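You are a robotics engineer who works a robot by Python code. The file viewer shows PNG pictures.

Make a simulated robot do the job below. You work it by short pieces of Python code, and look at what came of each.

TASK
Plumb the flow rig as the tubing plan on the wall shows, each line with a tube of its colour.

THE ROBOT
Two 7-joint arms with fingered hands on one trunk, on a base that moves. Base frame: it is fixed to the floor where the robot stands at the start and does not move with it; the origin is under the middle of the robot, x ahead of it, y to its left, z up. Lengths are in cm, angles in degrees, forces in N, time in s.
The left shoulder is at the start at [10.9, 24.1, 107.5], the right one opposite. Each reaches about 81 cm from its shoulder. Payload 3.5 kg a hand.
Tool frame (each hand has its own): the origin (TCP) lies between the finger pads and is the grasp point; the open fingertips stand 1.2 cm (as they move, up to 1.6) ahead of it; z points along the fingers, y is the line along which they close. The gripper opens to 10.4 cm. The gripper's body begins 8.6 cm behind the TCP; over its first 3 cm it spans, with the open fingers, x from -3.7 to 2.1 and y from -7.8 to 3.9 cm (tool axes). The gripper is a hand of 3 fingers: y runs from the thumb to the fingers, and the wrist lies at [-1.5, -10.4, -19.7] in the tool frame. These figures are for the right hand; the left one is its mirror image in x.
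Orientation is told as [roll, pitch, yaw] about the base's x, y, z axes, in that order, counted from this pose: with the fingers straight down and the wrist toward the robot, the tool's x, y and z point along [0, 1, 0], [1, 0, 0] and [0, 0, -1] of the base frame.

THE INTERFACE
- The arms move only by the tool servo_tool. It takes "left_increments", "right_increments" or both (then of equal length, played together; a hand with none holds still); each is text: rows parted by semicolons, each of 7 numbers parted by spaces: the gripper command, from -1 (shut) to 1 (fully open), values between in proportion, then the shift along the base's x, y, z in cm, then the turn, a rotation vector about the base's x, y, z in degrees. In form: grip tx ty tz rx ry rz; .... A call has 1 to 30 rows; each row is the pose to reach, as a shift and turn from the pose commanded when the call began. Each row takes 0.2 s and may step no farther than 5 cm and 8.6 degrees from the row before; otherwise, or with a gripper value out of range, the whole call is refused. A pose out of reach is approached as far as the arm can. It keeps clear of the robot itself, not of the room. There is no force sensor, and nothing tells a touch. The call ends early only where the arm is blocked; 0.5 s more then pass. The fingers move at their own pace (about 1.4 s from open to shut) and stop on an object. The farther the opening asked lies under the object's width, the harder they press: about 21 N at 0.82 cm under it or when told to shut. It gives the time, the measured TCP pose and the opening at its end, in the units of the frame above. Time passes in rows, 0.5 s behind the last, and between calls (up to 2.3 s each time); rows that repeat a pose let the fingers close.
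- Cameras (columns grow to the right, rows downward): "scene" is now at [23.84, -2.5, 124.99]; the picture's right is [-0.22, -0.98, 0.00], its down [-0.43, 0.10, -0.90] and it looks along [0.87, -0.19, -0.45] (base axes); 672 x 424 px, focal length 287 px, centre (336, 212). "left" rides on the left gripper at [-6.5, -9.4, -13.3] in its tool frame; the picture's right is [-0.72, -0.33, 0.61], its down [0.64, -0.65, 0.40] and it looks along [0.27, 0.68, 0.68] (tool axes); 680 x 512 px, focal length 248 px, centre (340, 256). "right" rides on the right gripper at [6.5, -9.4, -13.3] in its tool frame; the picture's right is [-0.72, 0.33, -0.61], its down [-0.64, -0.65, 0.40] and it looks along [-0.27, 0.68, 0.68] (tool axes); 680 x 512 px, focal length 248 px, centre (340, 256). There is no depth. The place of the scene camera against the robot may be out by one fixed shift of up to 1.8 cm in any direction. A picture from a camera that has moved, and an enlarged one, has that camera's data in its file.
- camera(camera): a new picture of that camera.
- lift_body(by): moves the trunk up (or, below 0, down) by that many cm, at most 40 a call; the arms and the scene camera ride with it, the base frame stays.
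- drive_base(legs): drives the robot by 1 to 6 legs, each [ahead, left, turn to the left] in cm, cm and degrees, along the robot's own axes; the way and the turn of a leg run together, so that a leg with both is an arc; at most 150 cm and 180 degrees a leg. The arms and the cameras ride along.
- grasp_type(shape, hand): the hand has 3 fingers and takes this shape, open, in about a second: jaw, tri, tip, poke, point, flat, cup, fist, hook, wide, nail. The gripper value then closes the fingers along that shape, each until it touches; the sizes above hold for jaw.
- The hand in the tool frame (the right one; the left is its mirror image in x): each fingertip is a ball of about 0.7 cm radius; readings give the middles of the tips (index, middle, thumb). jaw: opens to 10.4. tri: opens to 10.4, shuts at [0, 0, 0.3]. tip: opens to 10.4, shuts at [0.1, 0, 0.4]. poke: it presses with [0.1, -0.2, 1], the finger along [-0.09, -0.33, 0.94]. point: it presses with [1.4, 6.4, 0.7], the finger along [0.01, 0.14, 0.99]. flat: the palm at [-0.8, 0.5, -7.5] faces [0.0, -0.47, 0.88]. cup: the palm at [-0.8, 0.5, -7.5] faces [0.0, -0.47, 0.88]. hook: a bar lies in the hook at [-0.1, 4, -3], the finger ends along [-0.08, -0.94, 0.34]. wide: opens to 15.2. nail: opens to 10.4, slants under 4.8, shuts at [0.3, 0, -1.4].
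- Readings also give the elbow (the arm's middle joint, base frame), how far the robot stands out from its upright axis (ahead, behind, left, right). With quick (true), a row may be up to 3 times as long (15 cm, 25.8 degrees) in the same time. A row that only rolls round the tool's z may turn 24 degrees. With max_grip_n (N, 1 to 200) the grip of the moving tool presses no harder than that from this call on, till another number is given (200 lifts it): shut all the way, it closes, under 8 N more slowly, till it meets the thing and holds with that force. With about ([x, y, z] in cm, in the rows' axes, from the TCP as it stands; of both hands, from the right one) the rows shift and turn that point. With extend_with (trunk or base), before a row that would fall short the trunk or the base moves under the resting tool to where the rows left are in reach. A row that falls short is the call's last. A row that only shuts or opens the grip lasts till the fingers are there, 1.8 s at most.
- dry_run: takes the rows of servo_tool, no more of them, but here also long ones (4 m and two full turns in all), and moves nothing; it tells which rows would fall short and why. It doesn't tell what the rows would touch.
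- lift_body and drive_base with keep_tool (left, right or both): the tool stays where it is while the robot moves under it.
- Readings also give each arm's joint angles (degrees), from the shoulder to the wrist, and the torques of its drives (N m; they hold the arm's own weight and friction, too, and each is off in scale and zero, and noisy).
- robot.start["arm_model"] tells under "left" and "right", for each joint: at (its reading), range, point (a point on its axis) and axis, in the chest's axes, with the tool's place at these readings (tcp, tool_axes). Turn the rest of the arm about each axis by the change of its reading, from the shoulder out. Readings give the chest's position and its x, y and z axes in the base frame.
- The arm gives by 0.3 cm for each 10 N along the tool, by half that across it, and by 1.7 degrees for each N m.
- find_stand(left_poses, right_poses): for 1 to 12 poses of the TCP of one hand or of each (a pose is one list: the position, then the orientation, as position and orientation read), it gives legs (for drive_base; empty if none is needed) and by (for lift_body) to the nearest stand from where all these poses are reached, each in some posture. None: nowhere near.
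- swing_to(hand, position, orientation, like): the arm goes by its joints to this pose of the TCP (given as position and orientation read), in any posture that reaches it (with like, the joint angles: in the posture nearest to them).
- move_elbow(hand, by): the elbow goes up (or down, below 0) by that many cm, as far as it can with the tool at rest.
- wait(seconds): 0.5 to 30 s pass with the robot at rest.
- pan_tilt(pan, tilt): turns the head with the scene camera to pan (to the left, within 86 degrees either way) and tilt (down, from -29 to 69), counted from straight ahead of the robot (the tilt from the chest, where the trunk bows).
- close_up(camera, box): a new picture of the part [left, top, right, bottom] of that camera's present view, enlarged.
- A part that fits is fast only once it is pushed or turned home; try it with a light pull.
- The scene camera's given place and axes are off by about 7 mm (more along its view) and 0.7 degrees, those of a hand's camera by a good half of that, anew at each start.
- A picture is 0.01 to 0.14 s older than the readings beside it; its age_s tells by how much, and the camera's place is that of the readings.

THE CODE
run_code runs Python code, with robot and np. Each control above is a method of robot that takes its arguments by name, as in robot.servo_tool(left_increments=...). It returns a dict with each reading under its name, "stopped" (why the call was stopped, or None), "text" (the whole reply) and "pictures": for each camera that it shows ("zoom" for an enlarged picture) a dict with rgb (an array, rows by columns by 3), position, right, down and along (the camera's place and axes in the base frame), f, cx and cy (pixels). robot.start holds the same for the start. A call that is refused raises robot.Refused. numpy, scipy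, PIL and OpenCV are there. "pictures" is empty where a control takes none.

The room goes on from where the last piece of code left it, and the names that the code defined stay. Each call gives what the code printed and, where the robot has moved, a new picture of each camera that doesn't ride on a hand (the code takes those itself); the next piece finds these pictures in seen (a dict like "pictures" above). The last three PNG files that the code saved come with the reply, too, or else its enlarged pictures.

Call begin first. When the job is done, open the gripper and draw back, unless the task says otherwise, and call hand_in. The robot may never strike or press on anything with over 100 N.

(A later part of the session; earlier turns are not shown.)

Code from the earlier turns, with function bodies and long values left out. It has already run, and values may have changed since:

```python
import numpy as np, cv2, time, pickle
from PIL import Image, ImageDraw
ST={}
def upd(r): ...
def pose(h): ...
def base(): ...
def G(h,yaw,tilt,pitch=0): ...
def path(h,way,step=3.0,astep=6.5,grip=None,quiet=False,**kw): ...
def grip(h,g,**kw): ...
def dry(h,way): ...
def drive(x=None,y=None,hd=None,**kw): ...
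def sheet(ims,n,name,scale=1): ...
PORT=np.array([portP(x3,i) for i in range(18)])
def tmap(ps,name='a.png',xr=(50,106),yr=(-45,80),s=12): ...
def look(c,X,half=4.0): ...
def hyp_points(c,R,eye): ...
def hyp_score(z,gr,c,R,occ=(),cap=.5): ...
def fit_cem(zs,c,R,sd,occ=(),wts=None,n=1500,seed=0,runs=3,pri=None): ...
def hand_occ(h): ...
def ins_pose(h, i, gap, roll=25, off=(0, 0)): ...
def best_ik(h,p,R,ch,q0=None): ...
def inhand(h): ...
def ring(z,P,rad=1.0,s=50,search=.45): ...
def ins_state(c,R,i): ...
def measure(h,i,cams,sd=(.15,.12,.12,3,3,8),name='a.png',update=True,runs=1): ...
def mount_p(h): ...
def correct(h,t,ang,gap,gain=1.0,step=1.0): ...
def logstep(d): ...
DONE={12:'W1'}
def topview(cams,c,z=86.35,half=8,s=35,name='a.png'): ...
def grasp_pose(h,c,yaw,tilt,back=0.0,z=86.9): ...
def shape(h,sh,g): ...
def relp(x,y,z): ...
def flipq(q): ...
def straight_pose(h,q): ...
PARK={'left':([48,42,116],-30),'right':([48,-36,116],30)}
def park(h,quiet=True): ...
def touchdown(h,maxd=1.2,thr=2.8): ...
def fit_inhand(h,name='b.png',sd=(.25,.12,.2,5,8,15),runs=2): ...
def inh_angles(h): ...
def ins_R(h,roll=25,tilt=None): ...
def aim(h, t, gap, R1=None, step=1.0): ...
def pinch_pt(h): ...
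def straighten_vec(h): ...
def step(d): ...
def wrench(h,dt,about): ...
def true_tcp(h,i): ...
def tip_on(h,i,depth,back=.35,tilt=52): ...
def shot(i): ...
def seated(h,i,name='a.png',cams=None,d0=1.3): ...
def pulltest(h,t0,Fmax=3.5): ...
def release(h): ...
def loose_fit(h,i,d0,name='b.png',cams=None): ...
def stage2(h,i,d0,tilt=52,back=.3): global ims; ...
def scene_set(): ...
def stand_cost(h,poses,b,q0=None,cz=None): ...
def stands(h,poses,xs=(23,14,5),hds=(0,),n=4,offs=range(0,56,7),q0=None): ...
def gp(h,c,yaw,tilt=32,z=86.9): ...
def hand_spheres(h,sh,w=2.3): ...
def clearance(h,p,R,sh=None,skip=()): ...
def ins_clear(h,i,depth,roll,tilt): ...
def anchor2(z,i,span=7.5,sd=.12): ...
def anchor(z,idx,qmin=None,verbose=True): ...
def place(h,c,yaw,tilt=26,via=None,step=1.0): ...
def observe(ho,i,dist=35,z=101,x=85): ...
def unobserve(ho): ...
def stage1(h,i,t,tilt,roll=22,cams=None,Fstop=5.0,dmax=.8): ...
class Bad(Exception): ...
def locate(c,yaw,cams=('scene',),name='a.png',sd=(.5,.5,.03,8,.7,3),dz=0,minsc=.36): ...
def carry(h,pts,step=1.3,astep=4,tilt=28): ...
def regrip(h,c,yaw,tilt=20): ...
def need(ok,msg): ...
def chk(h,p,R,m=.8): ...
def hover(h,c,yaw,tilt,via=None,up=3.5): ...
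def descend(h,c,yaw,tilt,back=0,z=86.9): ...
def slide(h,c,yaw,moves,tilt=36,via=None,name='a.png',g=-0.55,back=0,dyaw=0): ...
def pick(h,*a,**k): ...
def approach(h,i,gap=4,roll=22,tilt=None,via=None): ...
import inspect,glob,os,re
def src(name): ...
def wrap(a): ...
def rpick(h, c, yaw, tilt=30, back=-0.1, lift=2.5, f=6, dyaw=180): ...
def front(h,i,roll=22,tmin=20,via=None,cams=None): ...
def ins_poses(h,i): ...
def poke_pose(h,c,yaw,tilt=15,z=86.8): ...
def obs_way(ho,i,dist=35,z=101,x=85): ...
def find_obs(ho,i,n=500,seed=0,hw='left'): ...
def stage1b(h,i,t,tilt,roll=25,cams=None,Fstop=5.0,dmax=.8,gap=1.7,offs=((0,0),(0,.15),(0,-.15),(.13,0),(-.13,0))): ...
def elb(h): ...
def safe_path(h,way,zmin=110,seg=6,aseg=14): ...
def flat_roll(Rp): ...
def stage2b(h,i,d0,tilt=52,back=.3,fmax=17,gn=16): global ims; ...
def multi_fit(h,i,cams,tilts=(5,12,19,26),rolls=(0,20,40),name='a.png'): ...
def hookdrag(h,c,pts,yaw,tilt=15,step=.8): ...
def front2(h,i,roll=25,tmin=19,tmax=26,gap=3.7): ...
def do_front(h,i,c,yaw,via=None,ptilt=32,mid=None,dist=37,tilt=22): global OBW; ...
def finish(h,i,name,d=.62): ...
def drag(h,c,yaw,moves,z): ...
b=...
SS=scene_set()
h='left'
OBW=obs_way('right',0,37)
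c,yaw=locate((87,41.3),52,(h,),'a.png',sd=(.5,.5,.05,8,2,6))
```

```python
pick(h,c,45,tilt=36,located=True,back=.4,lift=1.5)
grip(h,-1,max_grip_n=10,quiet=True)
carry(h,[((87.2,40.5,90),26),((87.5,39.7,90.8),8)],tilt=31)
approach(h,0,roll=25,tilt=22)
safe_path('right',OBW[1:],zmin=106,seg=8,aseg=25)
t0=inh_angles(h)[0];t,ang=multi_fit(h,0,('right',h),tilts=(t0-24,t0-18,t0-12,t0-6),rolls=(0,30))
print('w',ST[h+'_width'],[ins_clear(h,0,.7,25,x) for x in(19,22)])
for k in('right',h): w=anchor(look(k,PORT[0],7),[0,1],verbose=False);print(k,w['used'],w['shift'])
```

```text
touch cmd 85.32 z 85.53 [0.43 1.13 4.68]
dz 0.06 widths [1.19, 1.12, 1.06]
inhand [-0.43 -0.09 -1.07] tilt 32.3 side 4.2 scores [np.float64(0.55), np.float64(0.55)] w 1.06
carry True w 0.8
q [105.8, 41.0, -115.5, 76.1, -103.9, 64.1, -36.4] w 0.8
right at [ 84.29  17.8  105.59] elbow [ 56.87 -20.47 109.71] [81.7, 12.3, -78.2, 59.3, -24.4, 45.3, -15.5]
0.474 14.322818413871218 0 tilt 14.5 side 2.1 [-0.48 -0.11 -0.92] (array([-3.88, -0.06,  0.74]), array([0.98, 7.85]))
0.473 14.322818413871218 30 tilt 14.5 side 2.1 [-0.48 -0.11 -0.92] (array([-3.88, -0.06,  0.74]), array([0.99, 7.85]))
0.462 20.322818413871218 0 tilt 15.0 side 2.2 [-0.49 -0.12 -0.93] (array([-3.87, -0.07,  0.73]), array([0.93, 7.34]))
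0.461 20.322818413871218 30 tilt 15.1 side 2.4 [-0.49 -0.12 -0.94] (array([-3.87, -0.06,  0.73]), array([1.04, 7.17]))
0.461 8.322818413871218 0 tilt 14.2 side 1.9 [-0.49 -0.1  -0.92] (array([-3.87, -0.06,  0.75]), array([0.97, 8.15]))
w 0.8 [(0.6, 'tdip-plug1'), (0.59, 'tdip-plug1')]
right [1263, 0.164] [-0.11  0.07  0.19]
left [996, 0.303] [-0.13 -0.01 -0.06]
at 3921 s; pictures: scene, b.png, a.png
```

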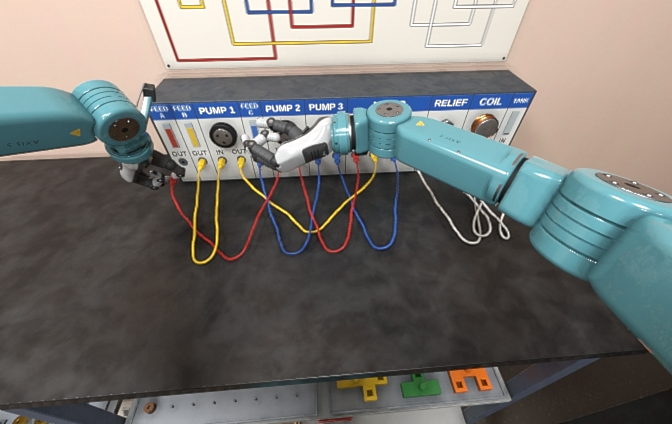

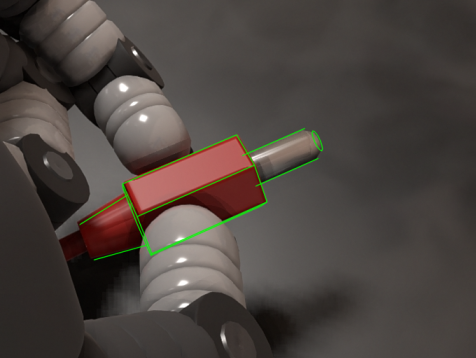

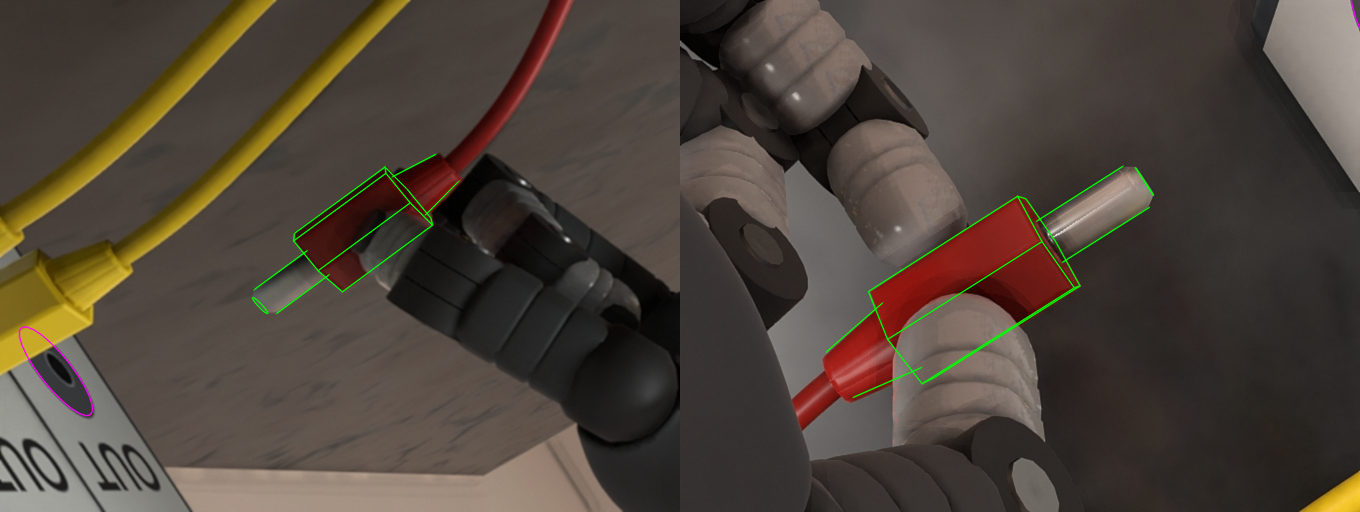

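```python
d=stage1b(h,0,t,19.5,gap=2.2,cams=('right',h),offs=((0,0),(0,.12),(0,-.12)));print(d)
```

```text
tip [-2.22  0.04 -0.01] ang [2.5  3.87] score 0.48 inhand [-0.44 -0.13 -0.92] moved [-0.04 -0.02 -0.01  0.26 -0.58  0.68]
tip [-2.22  0.04 -0.01] ang [2.56 3.85] score 0.48 inhand [-0.44 -0.13 -0.92] moved [-0.   -0.   -0.    0.06  0.   -0.19]
rim 0 0 0.00:[-0.5 -0.2  0.7] 0.17:[-2.9 -1.2 -0.3]
tip [-2.16  0.18  0.3 ] ang [5.41 5.33] score 0.46 inhand [-0.48 -0.13 -0.91] moved [ 0.04 -0.01 -0.    2.04  2.36 -0.49]
tip [-2.16  0.18  0.3 ] ang [5.6  5.26] score 0.45 inhand [-0.48 -0.14 -0.91] moved [-0.   -0.01 -0.    0.2   0.02  0.16]
0.00:[-0.1  0.1  0.2] 0.17:[-0.3  0.3 -0. ] 0.30:[-0.8  0.6 -0.3] 0.35:[-0.9  0.1 -0.6] 0.40:[-0.6 -0.9 -1.9] 0.57:[-1.9 -0.5 -0.7] 0.74:[-2.5 -0.1 -0.7] 0.91:[-2.6  0.  -0.5]
tip [ 0.81  0.03 -0.13] ang [ 0.48 -3.39] score 0.32 inhand [-0.26 -0.13 -0.89] moved [-0.15  0.03 -0.06  1.86 -2.89  7.02]
(np.float64(22.54605357431307), np.float64(3.6542448362647204)) 0.79
0.8109326433351434
at 3941 s; pictures: scene, b.png, a.png
```

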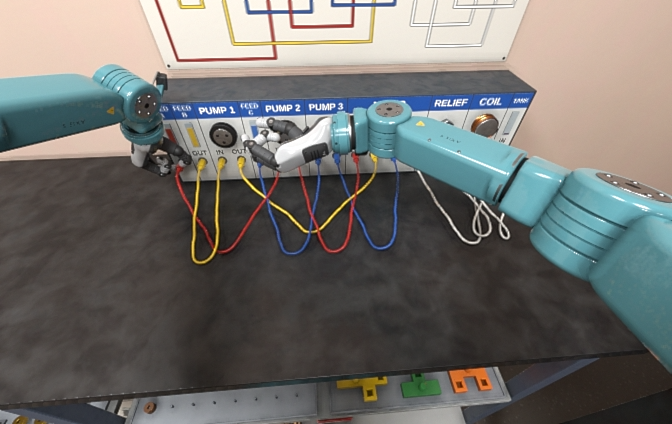

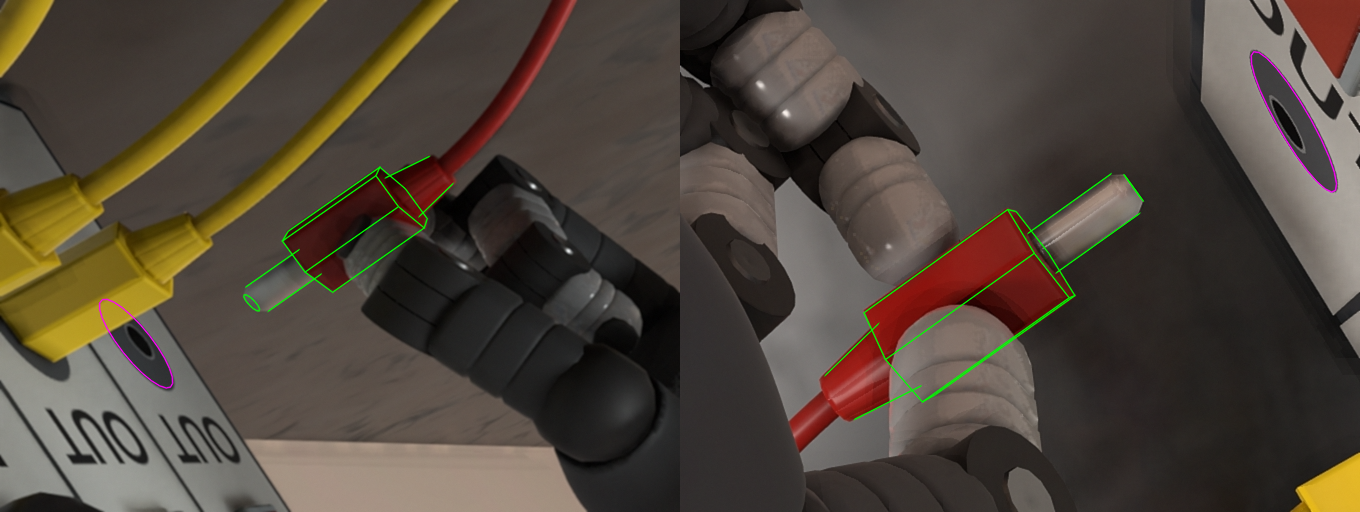

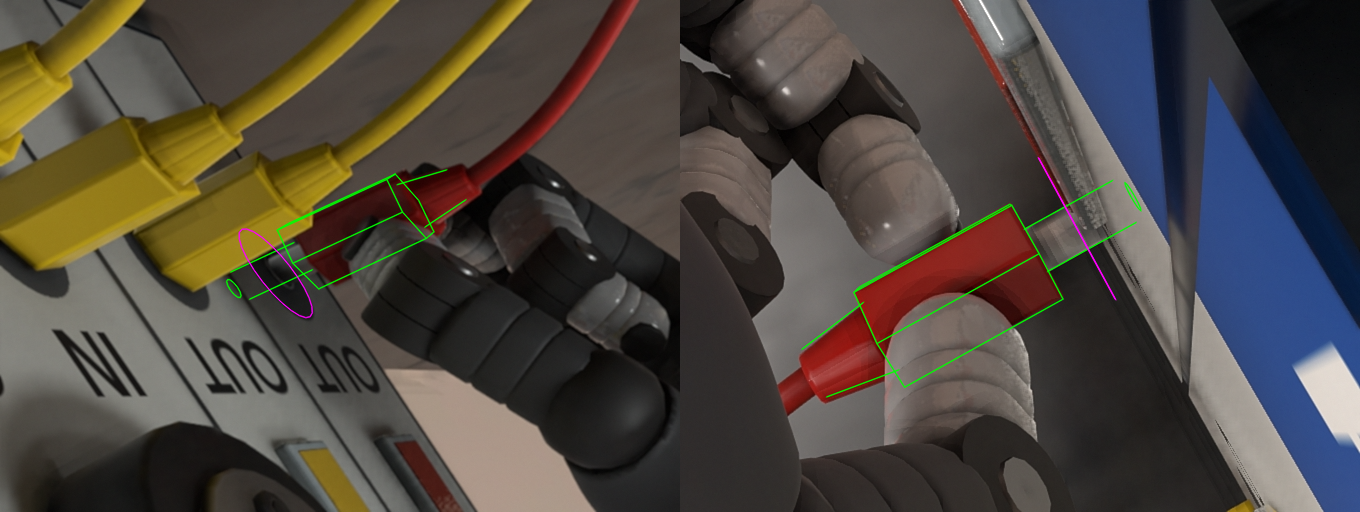

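```python
ok=finish(h,0,'R2',.58);print(DONE)
```

```text
right at [ 70.14   1.83 114.04] elbow [ 44.49 -36.63 131.79] [138.2, 47.8, -122.2, 126.7, -119.2, 27.4, -56.4]
loose: depth 0.60 [0.01 0.03] [1.99 3.73] score 0.46
roll -7.2989658007027955 2.0
(0.17, 'tdip-cone1')
off [-0.01 -0.1   0.01] [794, 0.289]
[ 0.7  0.8 -0.8] w1.14 0.77:[-3.8  0.1 -0.2] 0.94:[-4.7  0.6 -1.1] 1.11:[-7.2  0.4 -0.9] 1.28:[-9.2  0.4 -1.2] 1.45:[-12.4  -0.4  -0.9] 1.62:[-12.2  -0.6  -0.6] 1.79:[-10.3  -0.2  -0. ] 1.96:[-13.6  -0.6   0.1] w 1.11
pull [np.float64(-1.1), np.float64(3.2), np.float64(6.5)] back 0.81
port 0 depth 1.34 [-0.01 -0.04] [-0.02 -0.55] score 0.39 [[872, 0.294]]
held True
True
right at [ 67.93 -29.05 116.1 ] elbow [ 33.63 -43.34 126.3 ] [148.3, 74.4, -115.1, 128.2, -110.4, 90.2, -61.0]
{12: 'W1', 13: 'W2', 14: 'W3', 15: 'W1', 16: 'W2', 17: 'W3', 11: 'B1', 10: 'Y1', 9: 'R1', 8: 'B1', 7: 'B2', 6: 'R1', 5: 'R2', 4: 'B2', 3: 'Y1', 2: 'Y2', 1: 'Y2', 0: 'R2'}
at 4003 s; pictures: scene, b.png, c.png, a.png
```

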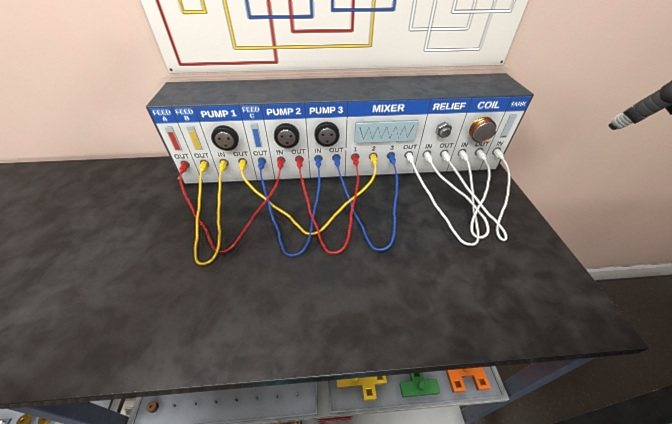

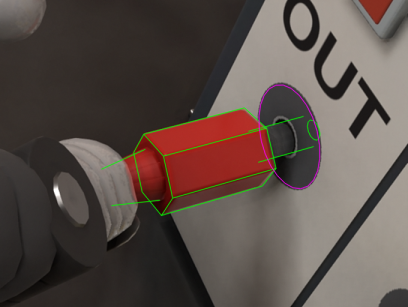

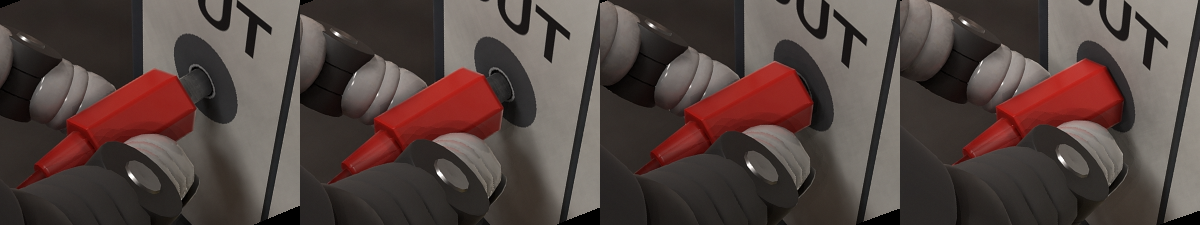

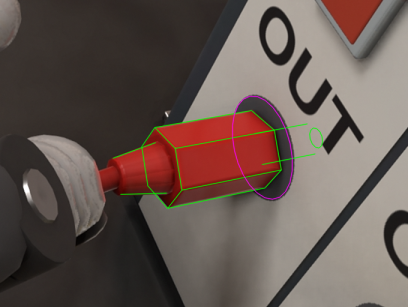

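```python
drive(21,0,0)
res={};ims=[]
def check(hh,ids):
    for i in ids:
        res[i]=seated(hh,i,name='x.png');ims.append(np.array(Image.open('x.png').convert('RGB').resize((272,205))))
shape('left','tip',-.5);shape('right','tip',-.5)
for Y,ids in((38,(0,1,2)),(25,(3,4,5)),(12,(6,7,8))):
    safe_path('left',[(np.array([85,Y,100.]),G('left',-8,50))],zmin=106,seg=12,aseg=20);check('left',ids)
path('left',[(np.array([80,20,106.]),G('left',-15,40))],quiet=True);park('left')
for Y,ids in((-10,(9,10,11)),(-23,(12,13,14)),(-36,(15,16,17))):
    safe_path('right',[(np.array([85,Y,100.]),G('right',8,50))],zmin=110,seg=12,aseg=20);check('right',ids)
p,y=PARK['right'];safe_path('right',[(np.array([80,-36,108.]),G('right',20,40)),(relp(*p),G('right',y+base()[2],30))],zmin=112,seg=10,aseg=20)
os.remove('x.png');sheet(ims,6,'a.png');print({i:round(float(v),2) for i,v in res.items()})
```

```text
base [21.28 -0.02 -0.1 ] None
left at [ 84.95  38.14 100.03] elbow [ 47.54  46.54 121.52] [110.2, 54.5, -120.3, 102.6, -150.0, 73.0, -11.7]
port 0 depth 1.32 [-0.01  0.  ] [-0.04  0.14] score 0.38 [[929, 0.312]]
port 1 depth 1.31 [0.01 0.03] [0.81 0.81] score 0.43 [[1263, 0.308]]
port 2 depth 1.30 [0.07 0.02] [0.35 0.53] score 0.40 [[1249, 0.304]]
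left at [ 84.82  24.92 100.11] elbow [ 54.02  38.6  122.97] [109.4, 34.9, -118.8, 103.0, -142.7, 87.2, -0.8]
port 3 depth 1.33 [-0.05 -0.01] [1.8  0.86] score 0.34 [[1535, 0.283]]
port 4 depth 1.36 [ 0.02 -0.05] [ 0.54 -1.37] score 0.37 [[1283, 0.301]]
port 5 depth 1.33 [0.07 0.01] [0.19 0.48] score 0.42 [[1257, 0.301]]
left at [ 84.81  12.25 100.03] elbow [ 57.92  28.62 121.23] [105.0, 14.4, -112.8, 91.5, -136.9, 96.0, 2.2]
port 6 depth 1.31 [-0.07 -0.  ] [0.2  0.73] score 0.36 [[1200, 0.297]]
port 7 depth 1.27 [ 0.05 -0.05] [-0.02 -1.26] score 0.35 [[1259, 0.301]]
port 8 depth 1.29 [-0.04  0.07] [0.2  1.71] score 0.43 [[1262, 0.301]]
right at [85.15 -9.87 99.99] elbow [ 58.13 -25.75 122.35] [107.8, 7.4, -116.1, 86.7, -131.3, 93.9, 4.0]
port 9 depth 1.34 [0.11 0.07] [0.39 1.73] score 0.39 [[920, 0.267]]
port 10 depth 1.35 [ 0.02 -0.01] [-0.89 -0.1 ] score 0.40 [[738, 0.251]]
port 11 depth 1.29 [-0.03 -0.01] [-0.55 -0.11] score 0.31 [[783, 0.251]]
right at [ 85.11 -22.99  99.92] elbow [ 55.2  -36.98 123.73] [111.8, 28.5, -121.7, 100.7, -138.8, 87.0, 2.7]
port 12 depth 1.33 [-0.06  0.04] [0.4  0.53] score 0.36 [[872, 0.265]]
port 13 depth 1.36 [ 0.03 -0.08] [-0.61 -1.29] score 0.34 [[1233, 0.263]]
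port 14 depth 1.31 [-0.02  0.04] [-0.04  0.76] score 0.35 [[1199, 0.253]]
right at [ 85.36 -36.02  99.75] elbow [ 49.71 -45.32 123.22] [114.6, 47.8, -126.7, 103.2, -147.2, 74.8, -5.5]
port 15 depth 1.33 [0.06 0.05] [-0.16  1.03] score 0.39 [[1411, 0.26]]
port 16 depth 1.31 [-0.07  0.02] [-1.11  0.31] score 0.33 [[1228, 0.254]]
port 17 depth 1.35 [0.   0.05] [-0.57  1.24] score 0.34 [[839, 0.246]]
right at [ 69.23 -36.14 116.12] elbow [ 35.92 -52.81 126.58] [149.1, 73.6, -117.0, 128.1, -110.9, 89.5, -59.9]
{0: 1.32, 1: 1.31, 2: 1.3, 3: 1.33, 4: 1.36, 5: 1.33, 6: 1.31, 7: 1.27, 8: 1.29, 9: 1.34, 10: 1.35, 11: 1.29, 12: 1.33, 13: 1.36, 14: 1.31, 15: 1.33, 16: 1.31, 17: 1.35}
at 4033 s; pictures: scene, a.png
```

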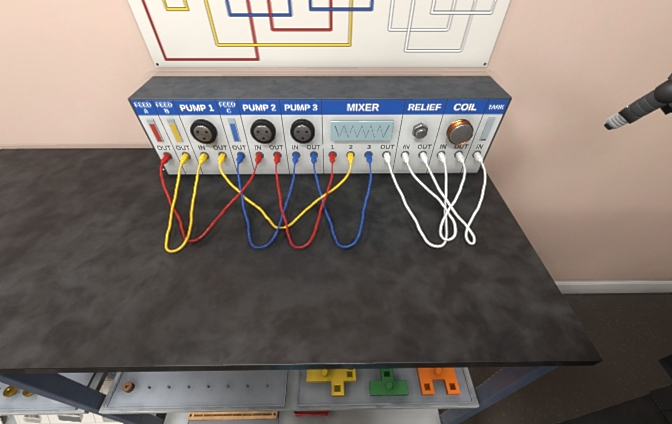

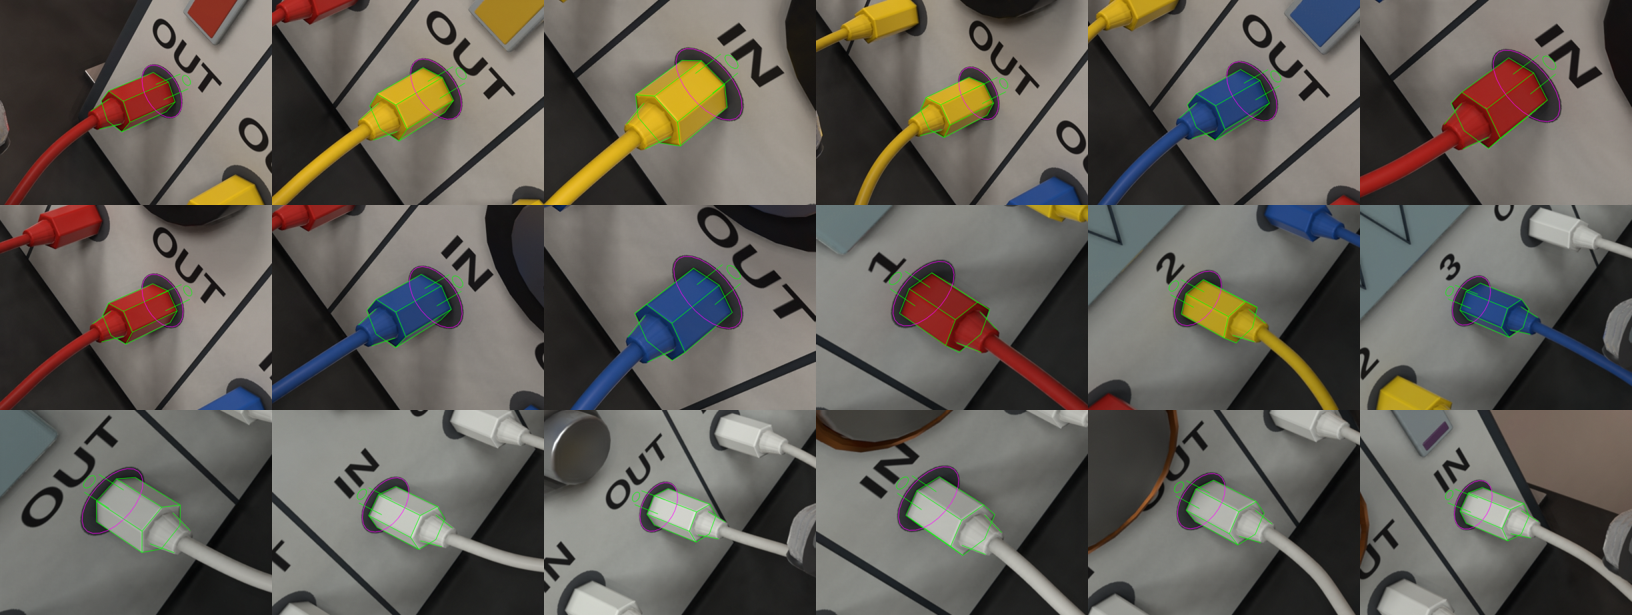

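```python
for hh in('left','right'): grip(hh,1,quiet=True,max_grip_n=200)
z=look('scene',[83,-26,89],11);Image.fromarray(z['rgb']).resize((1008,636),Image.LANCZOS).save('a.png')
z=look('scene',[86,14,90],20);Image.fromarray(z['rgb']).resize((1008,636),Image.LANCZOS).save('b.png')
drive(8,0,0)
upd(robot.pan_tilt(pan=0,tilt=20));upd(robot.wait(seconds=3))
z=look('scene',[100,0,106],33);Image.fromarray(z['rgb']).resize((1344,848),Image.LANCZOS).save('c.png')
print(pose('left')[0],pose('right')[0],ST['left_width'],ST['right_width'])
```

```text
base [ 7.25 -0.46 -0.1 ] None
[ 56.01  42.46 115.93] [ 55.47 -36.19 116.1 ] 9.73 10.35
at 4051 s; pictures: scene, a.png, b.png, c.png
```

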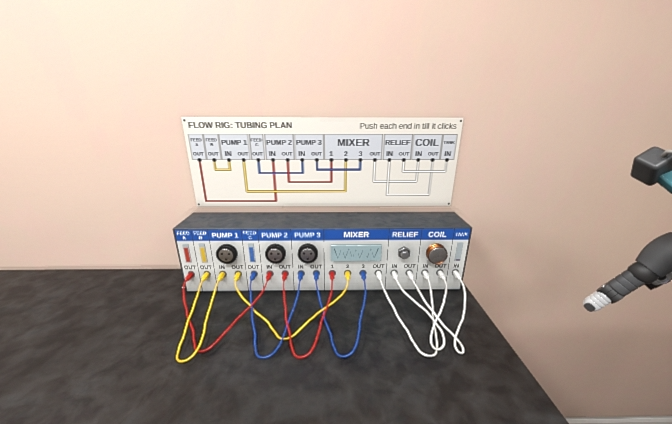

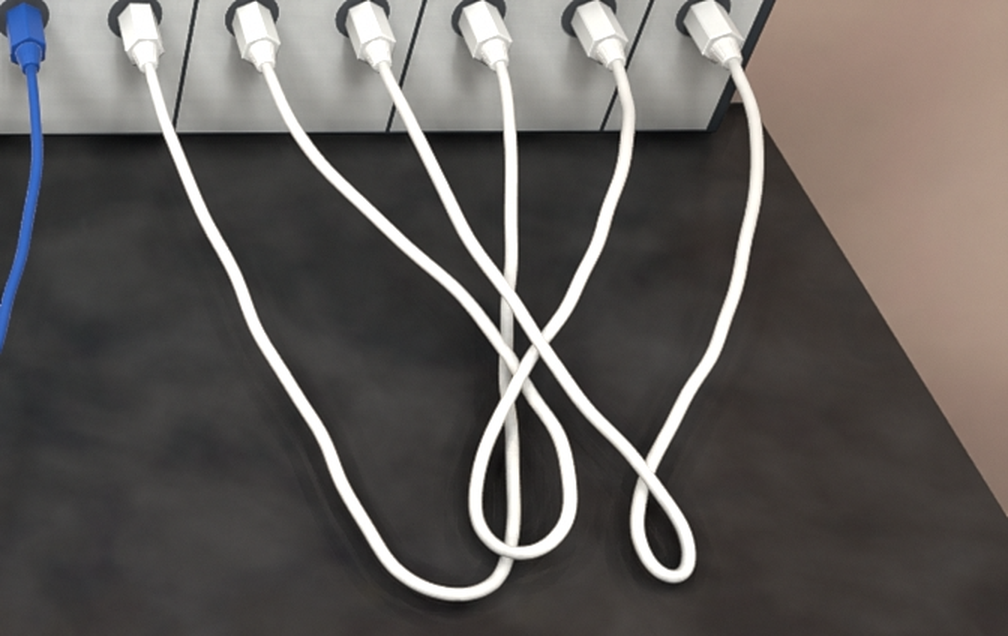

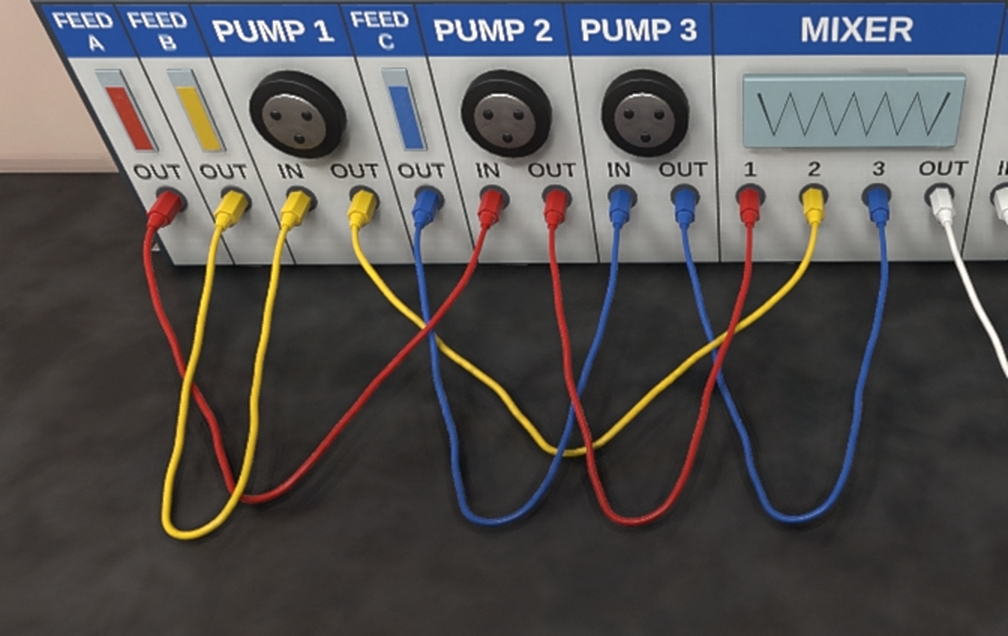

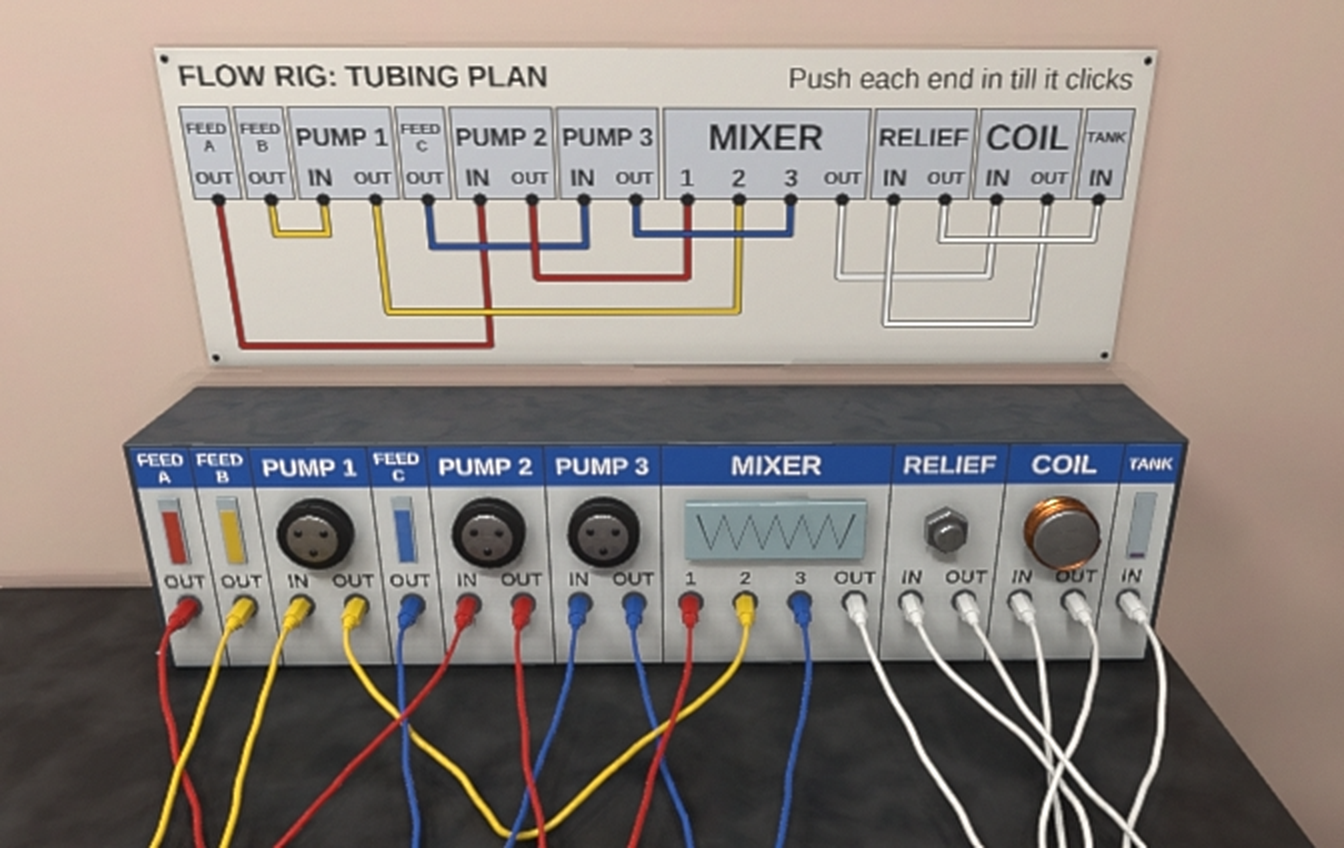

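Request:
hand_in()

```text
Handed in.
```

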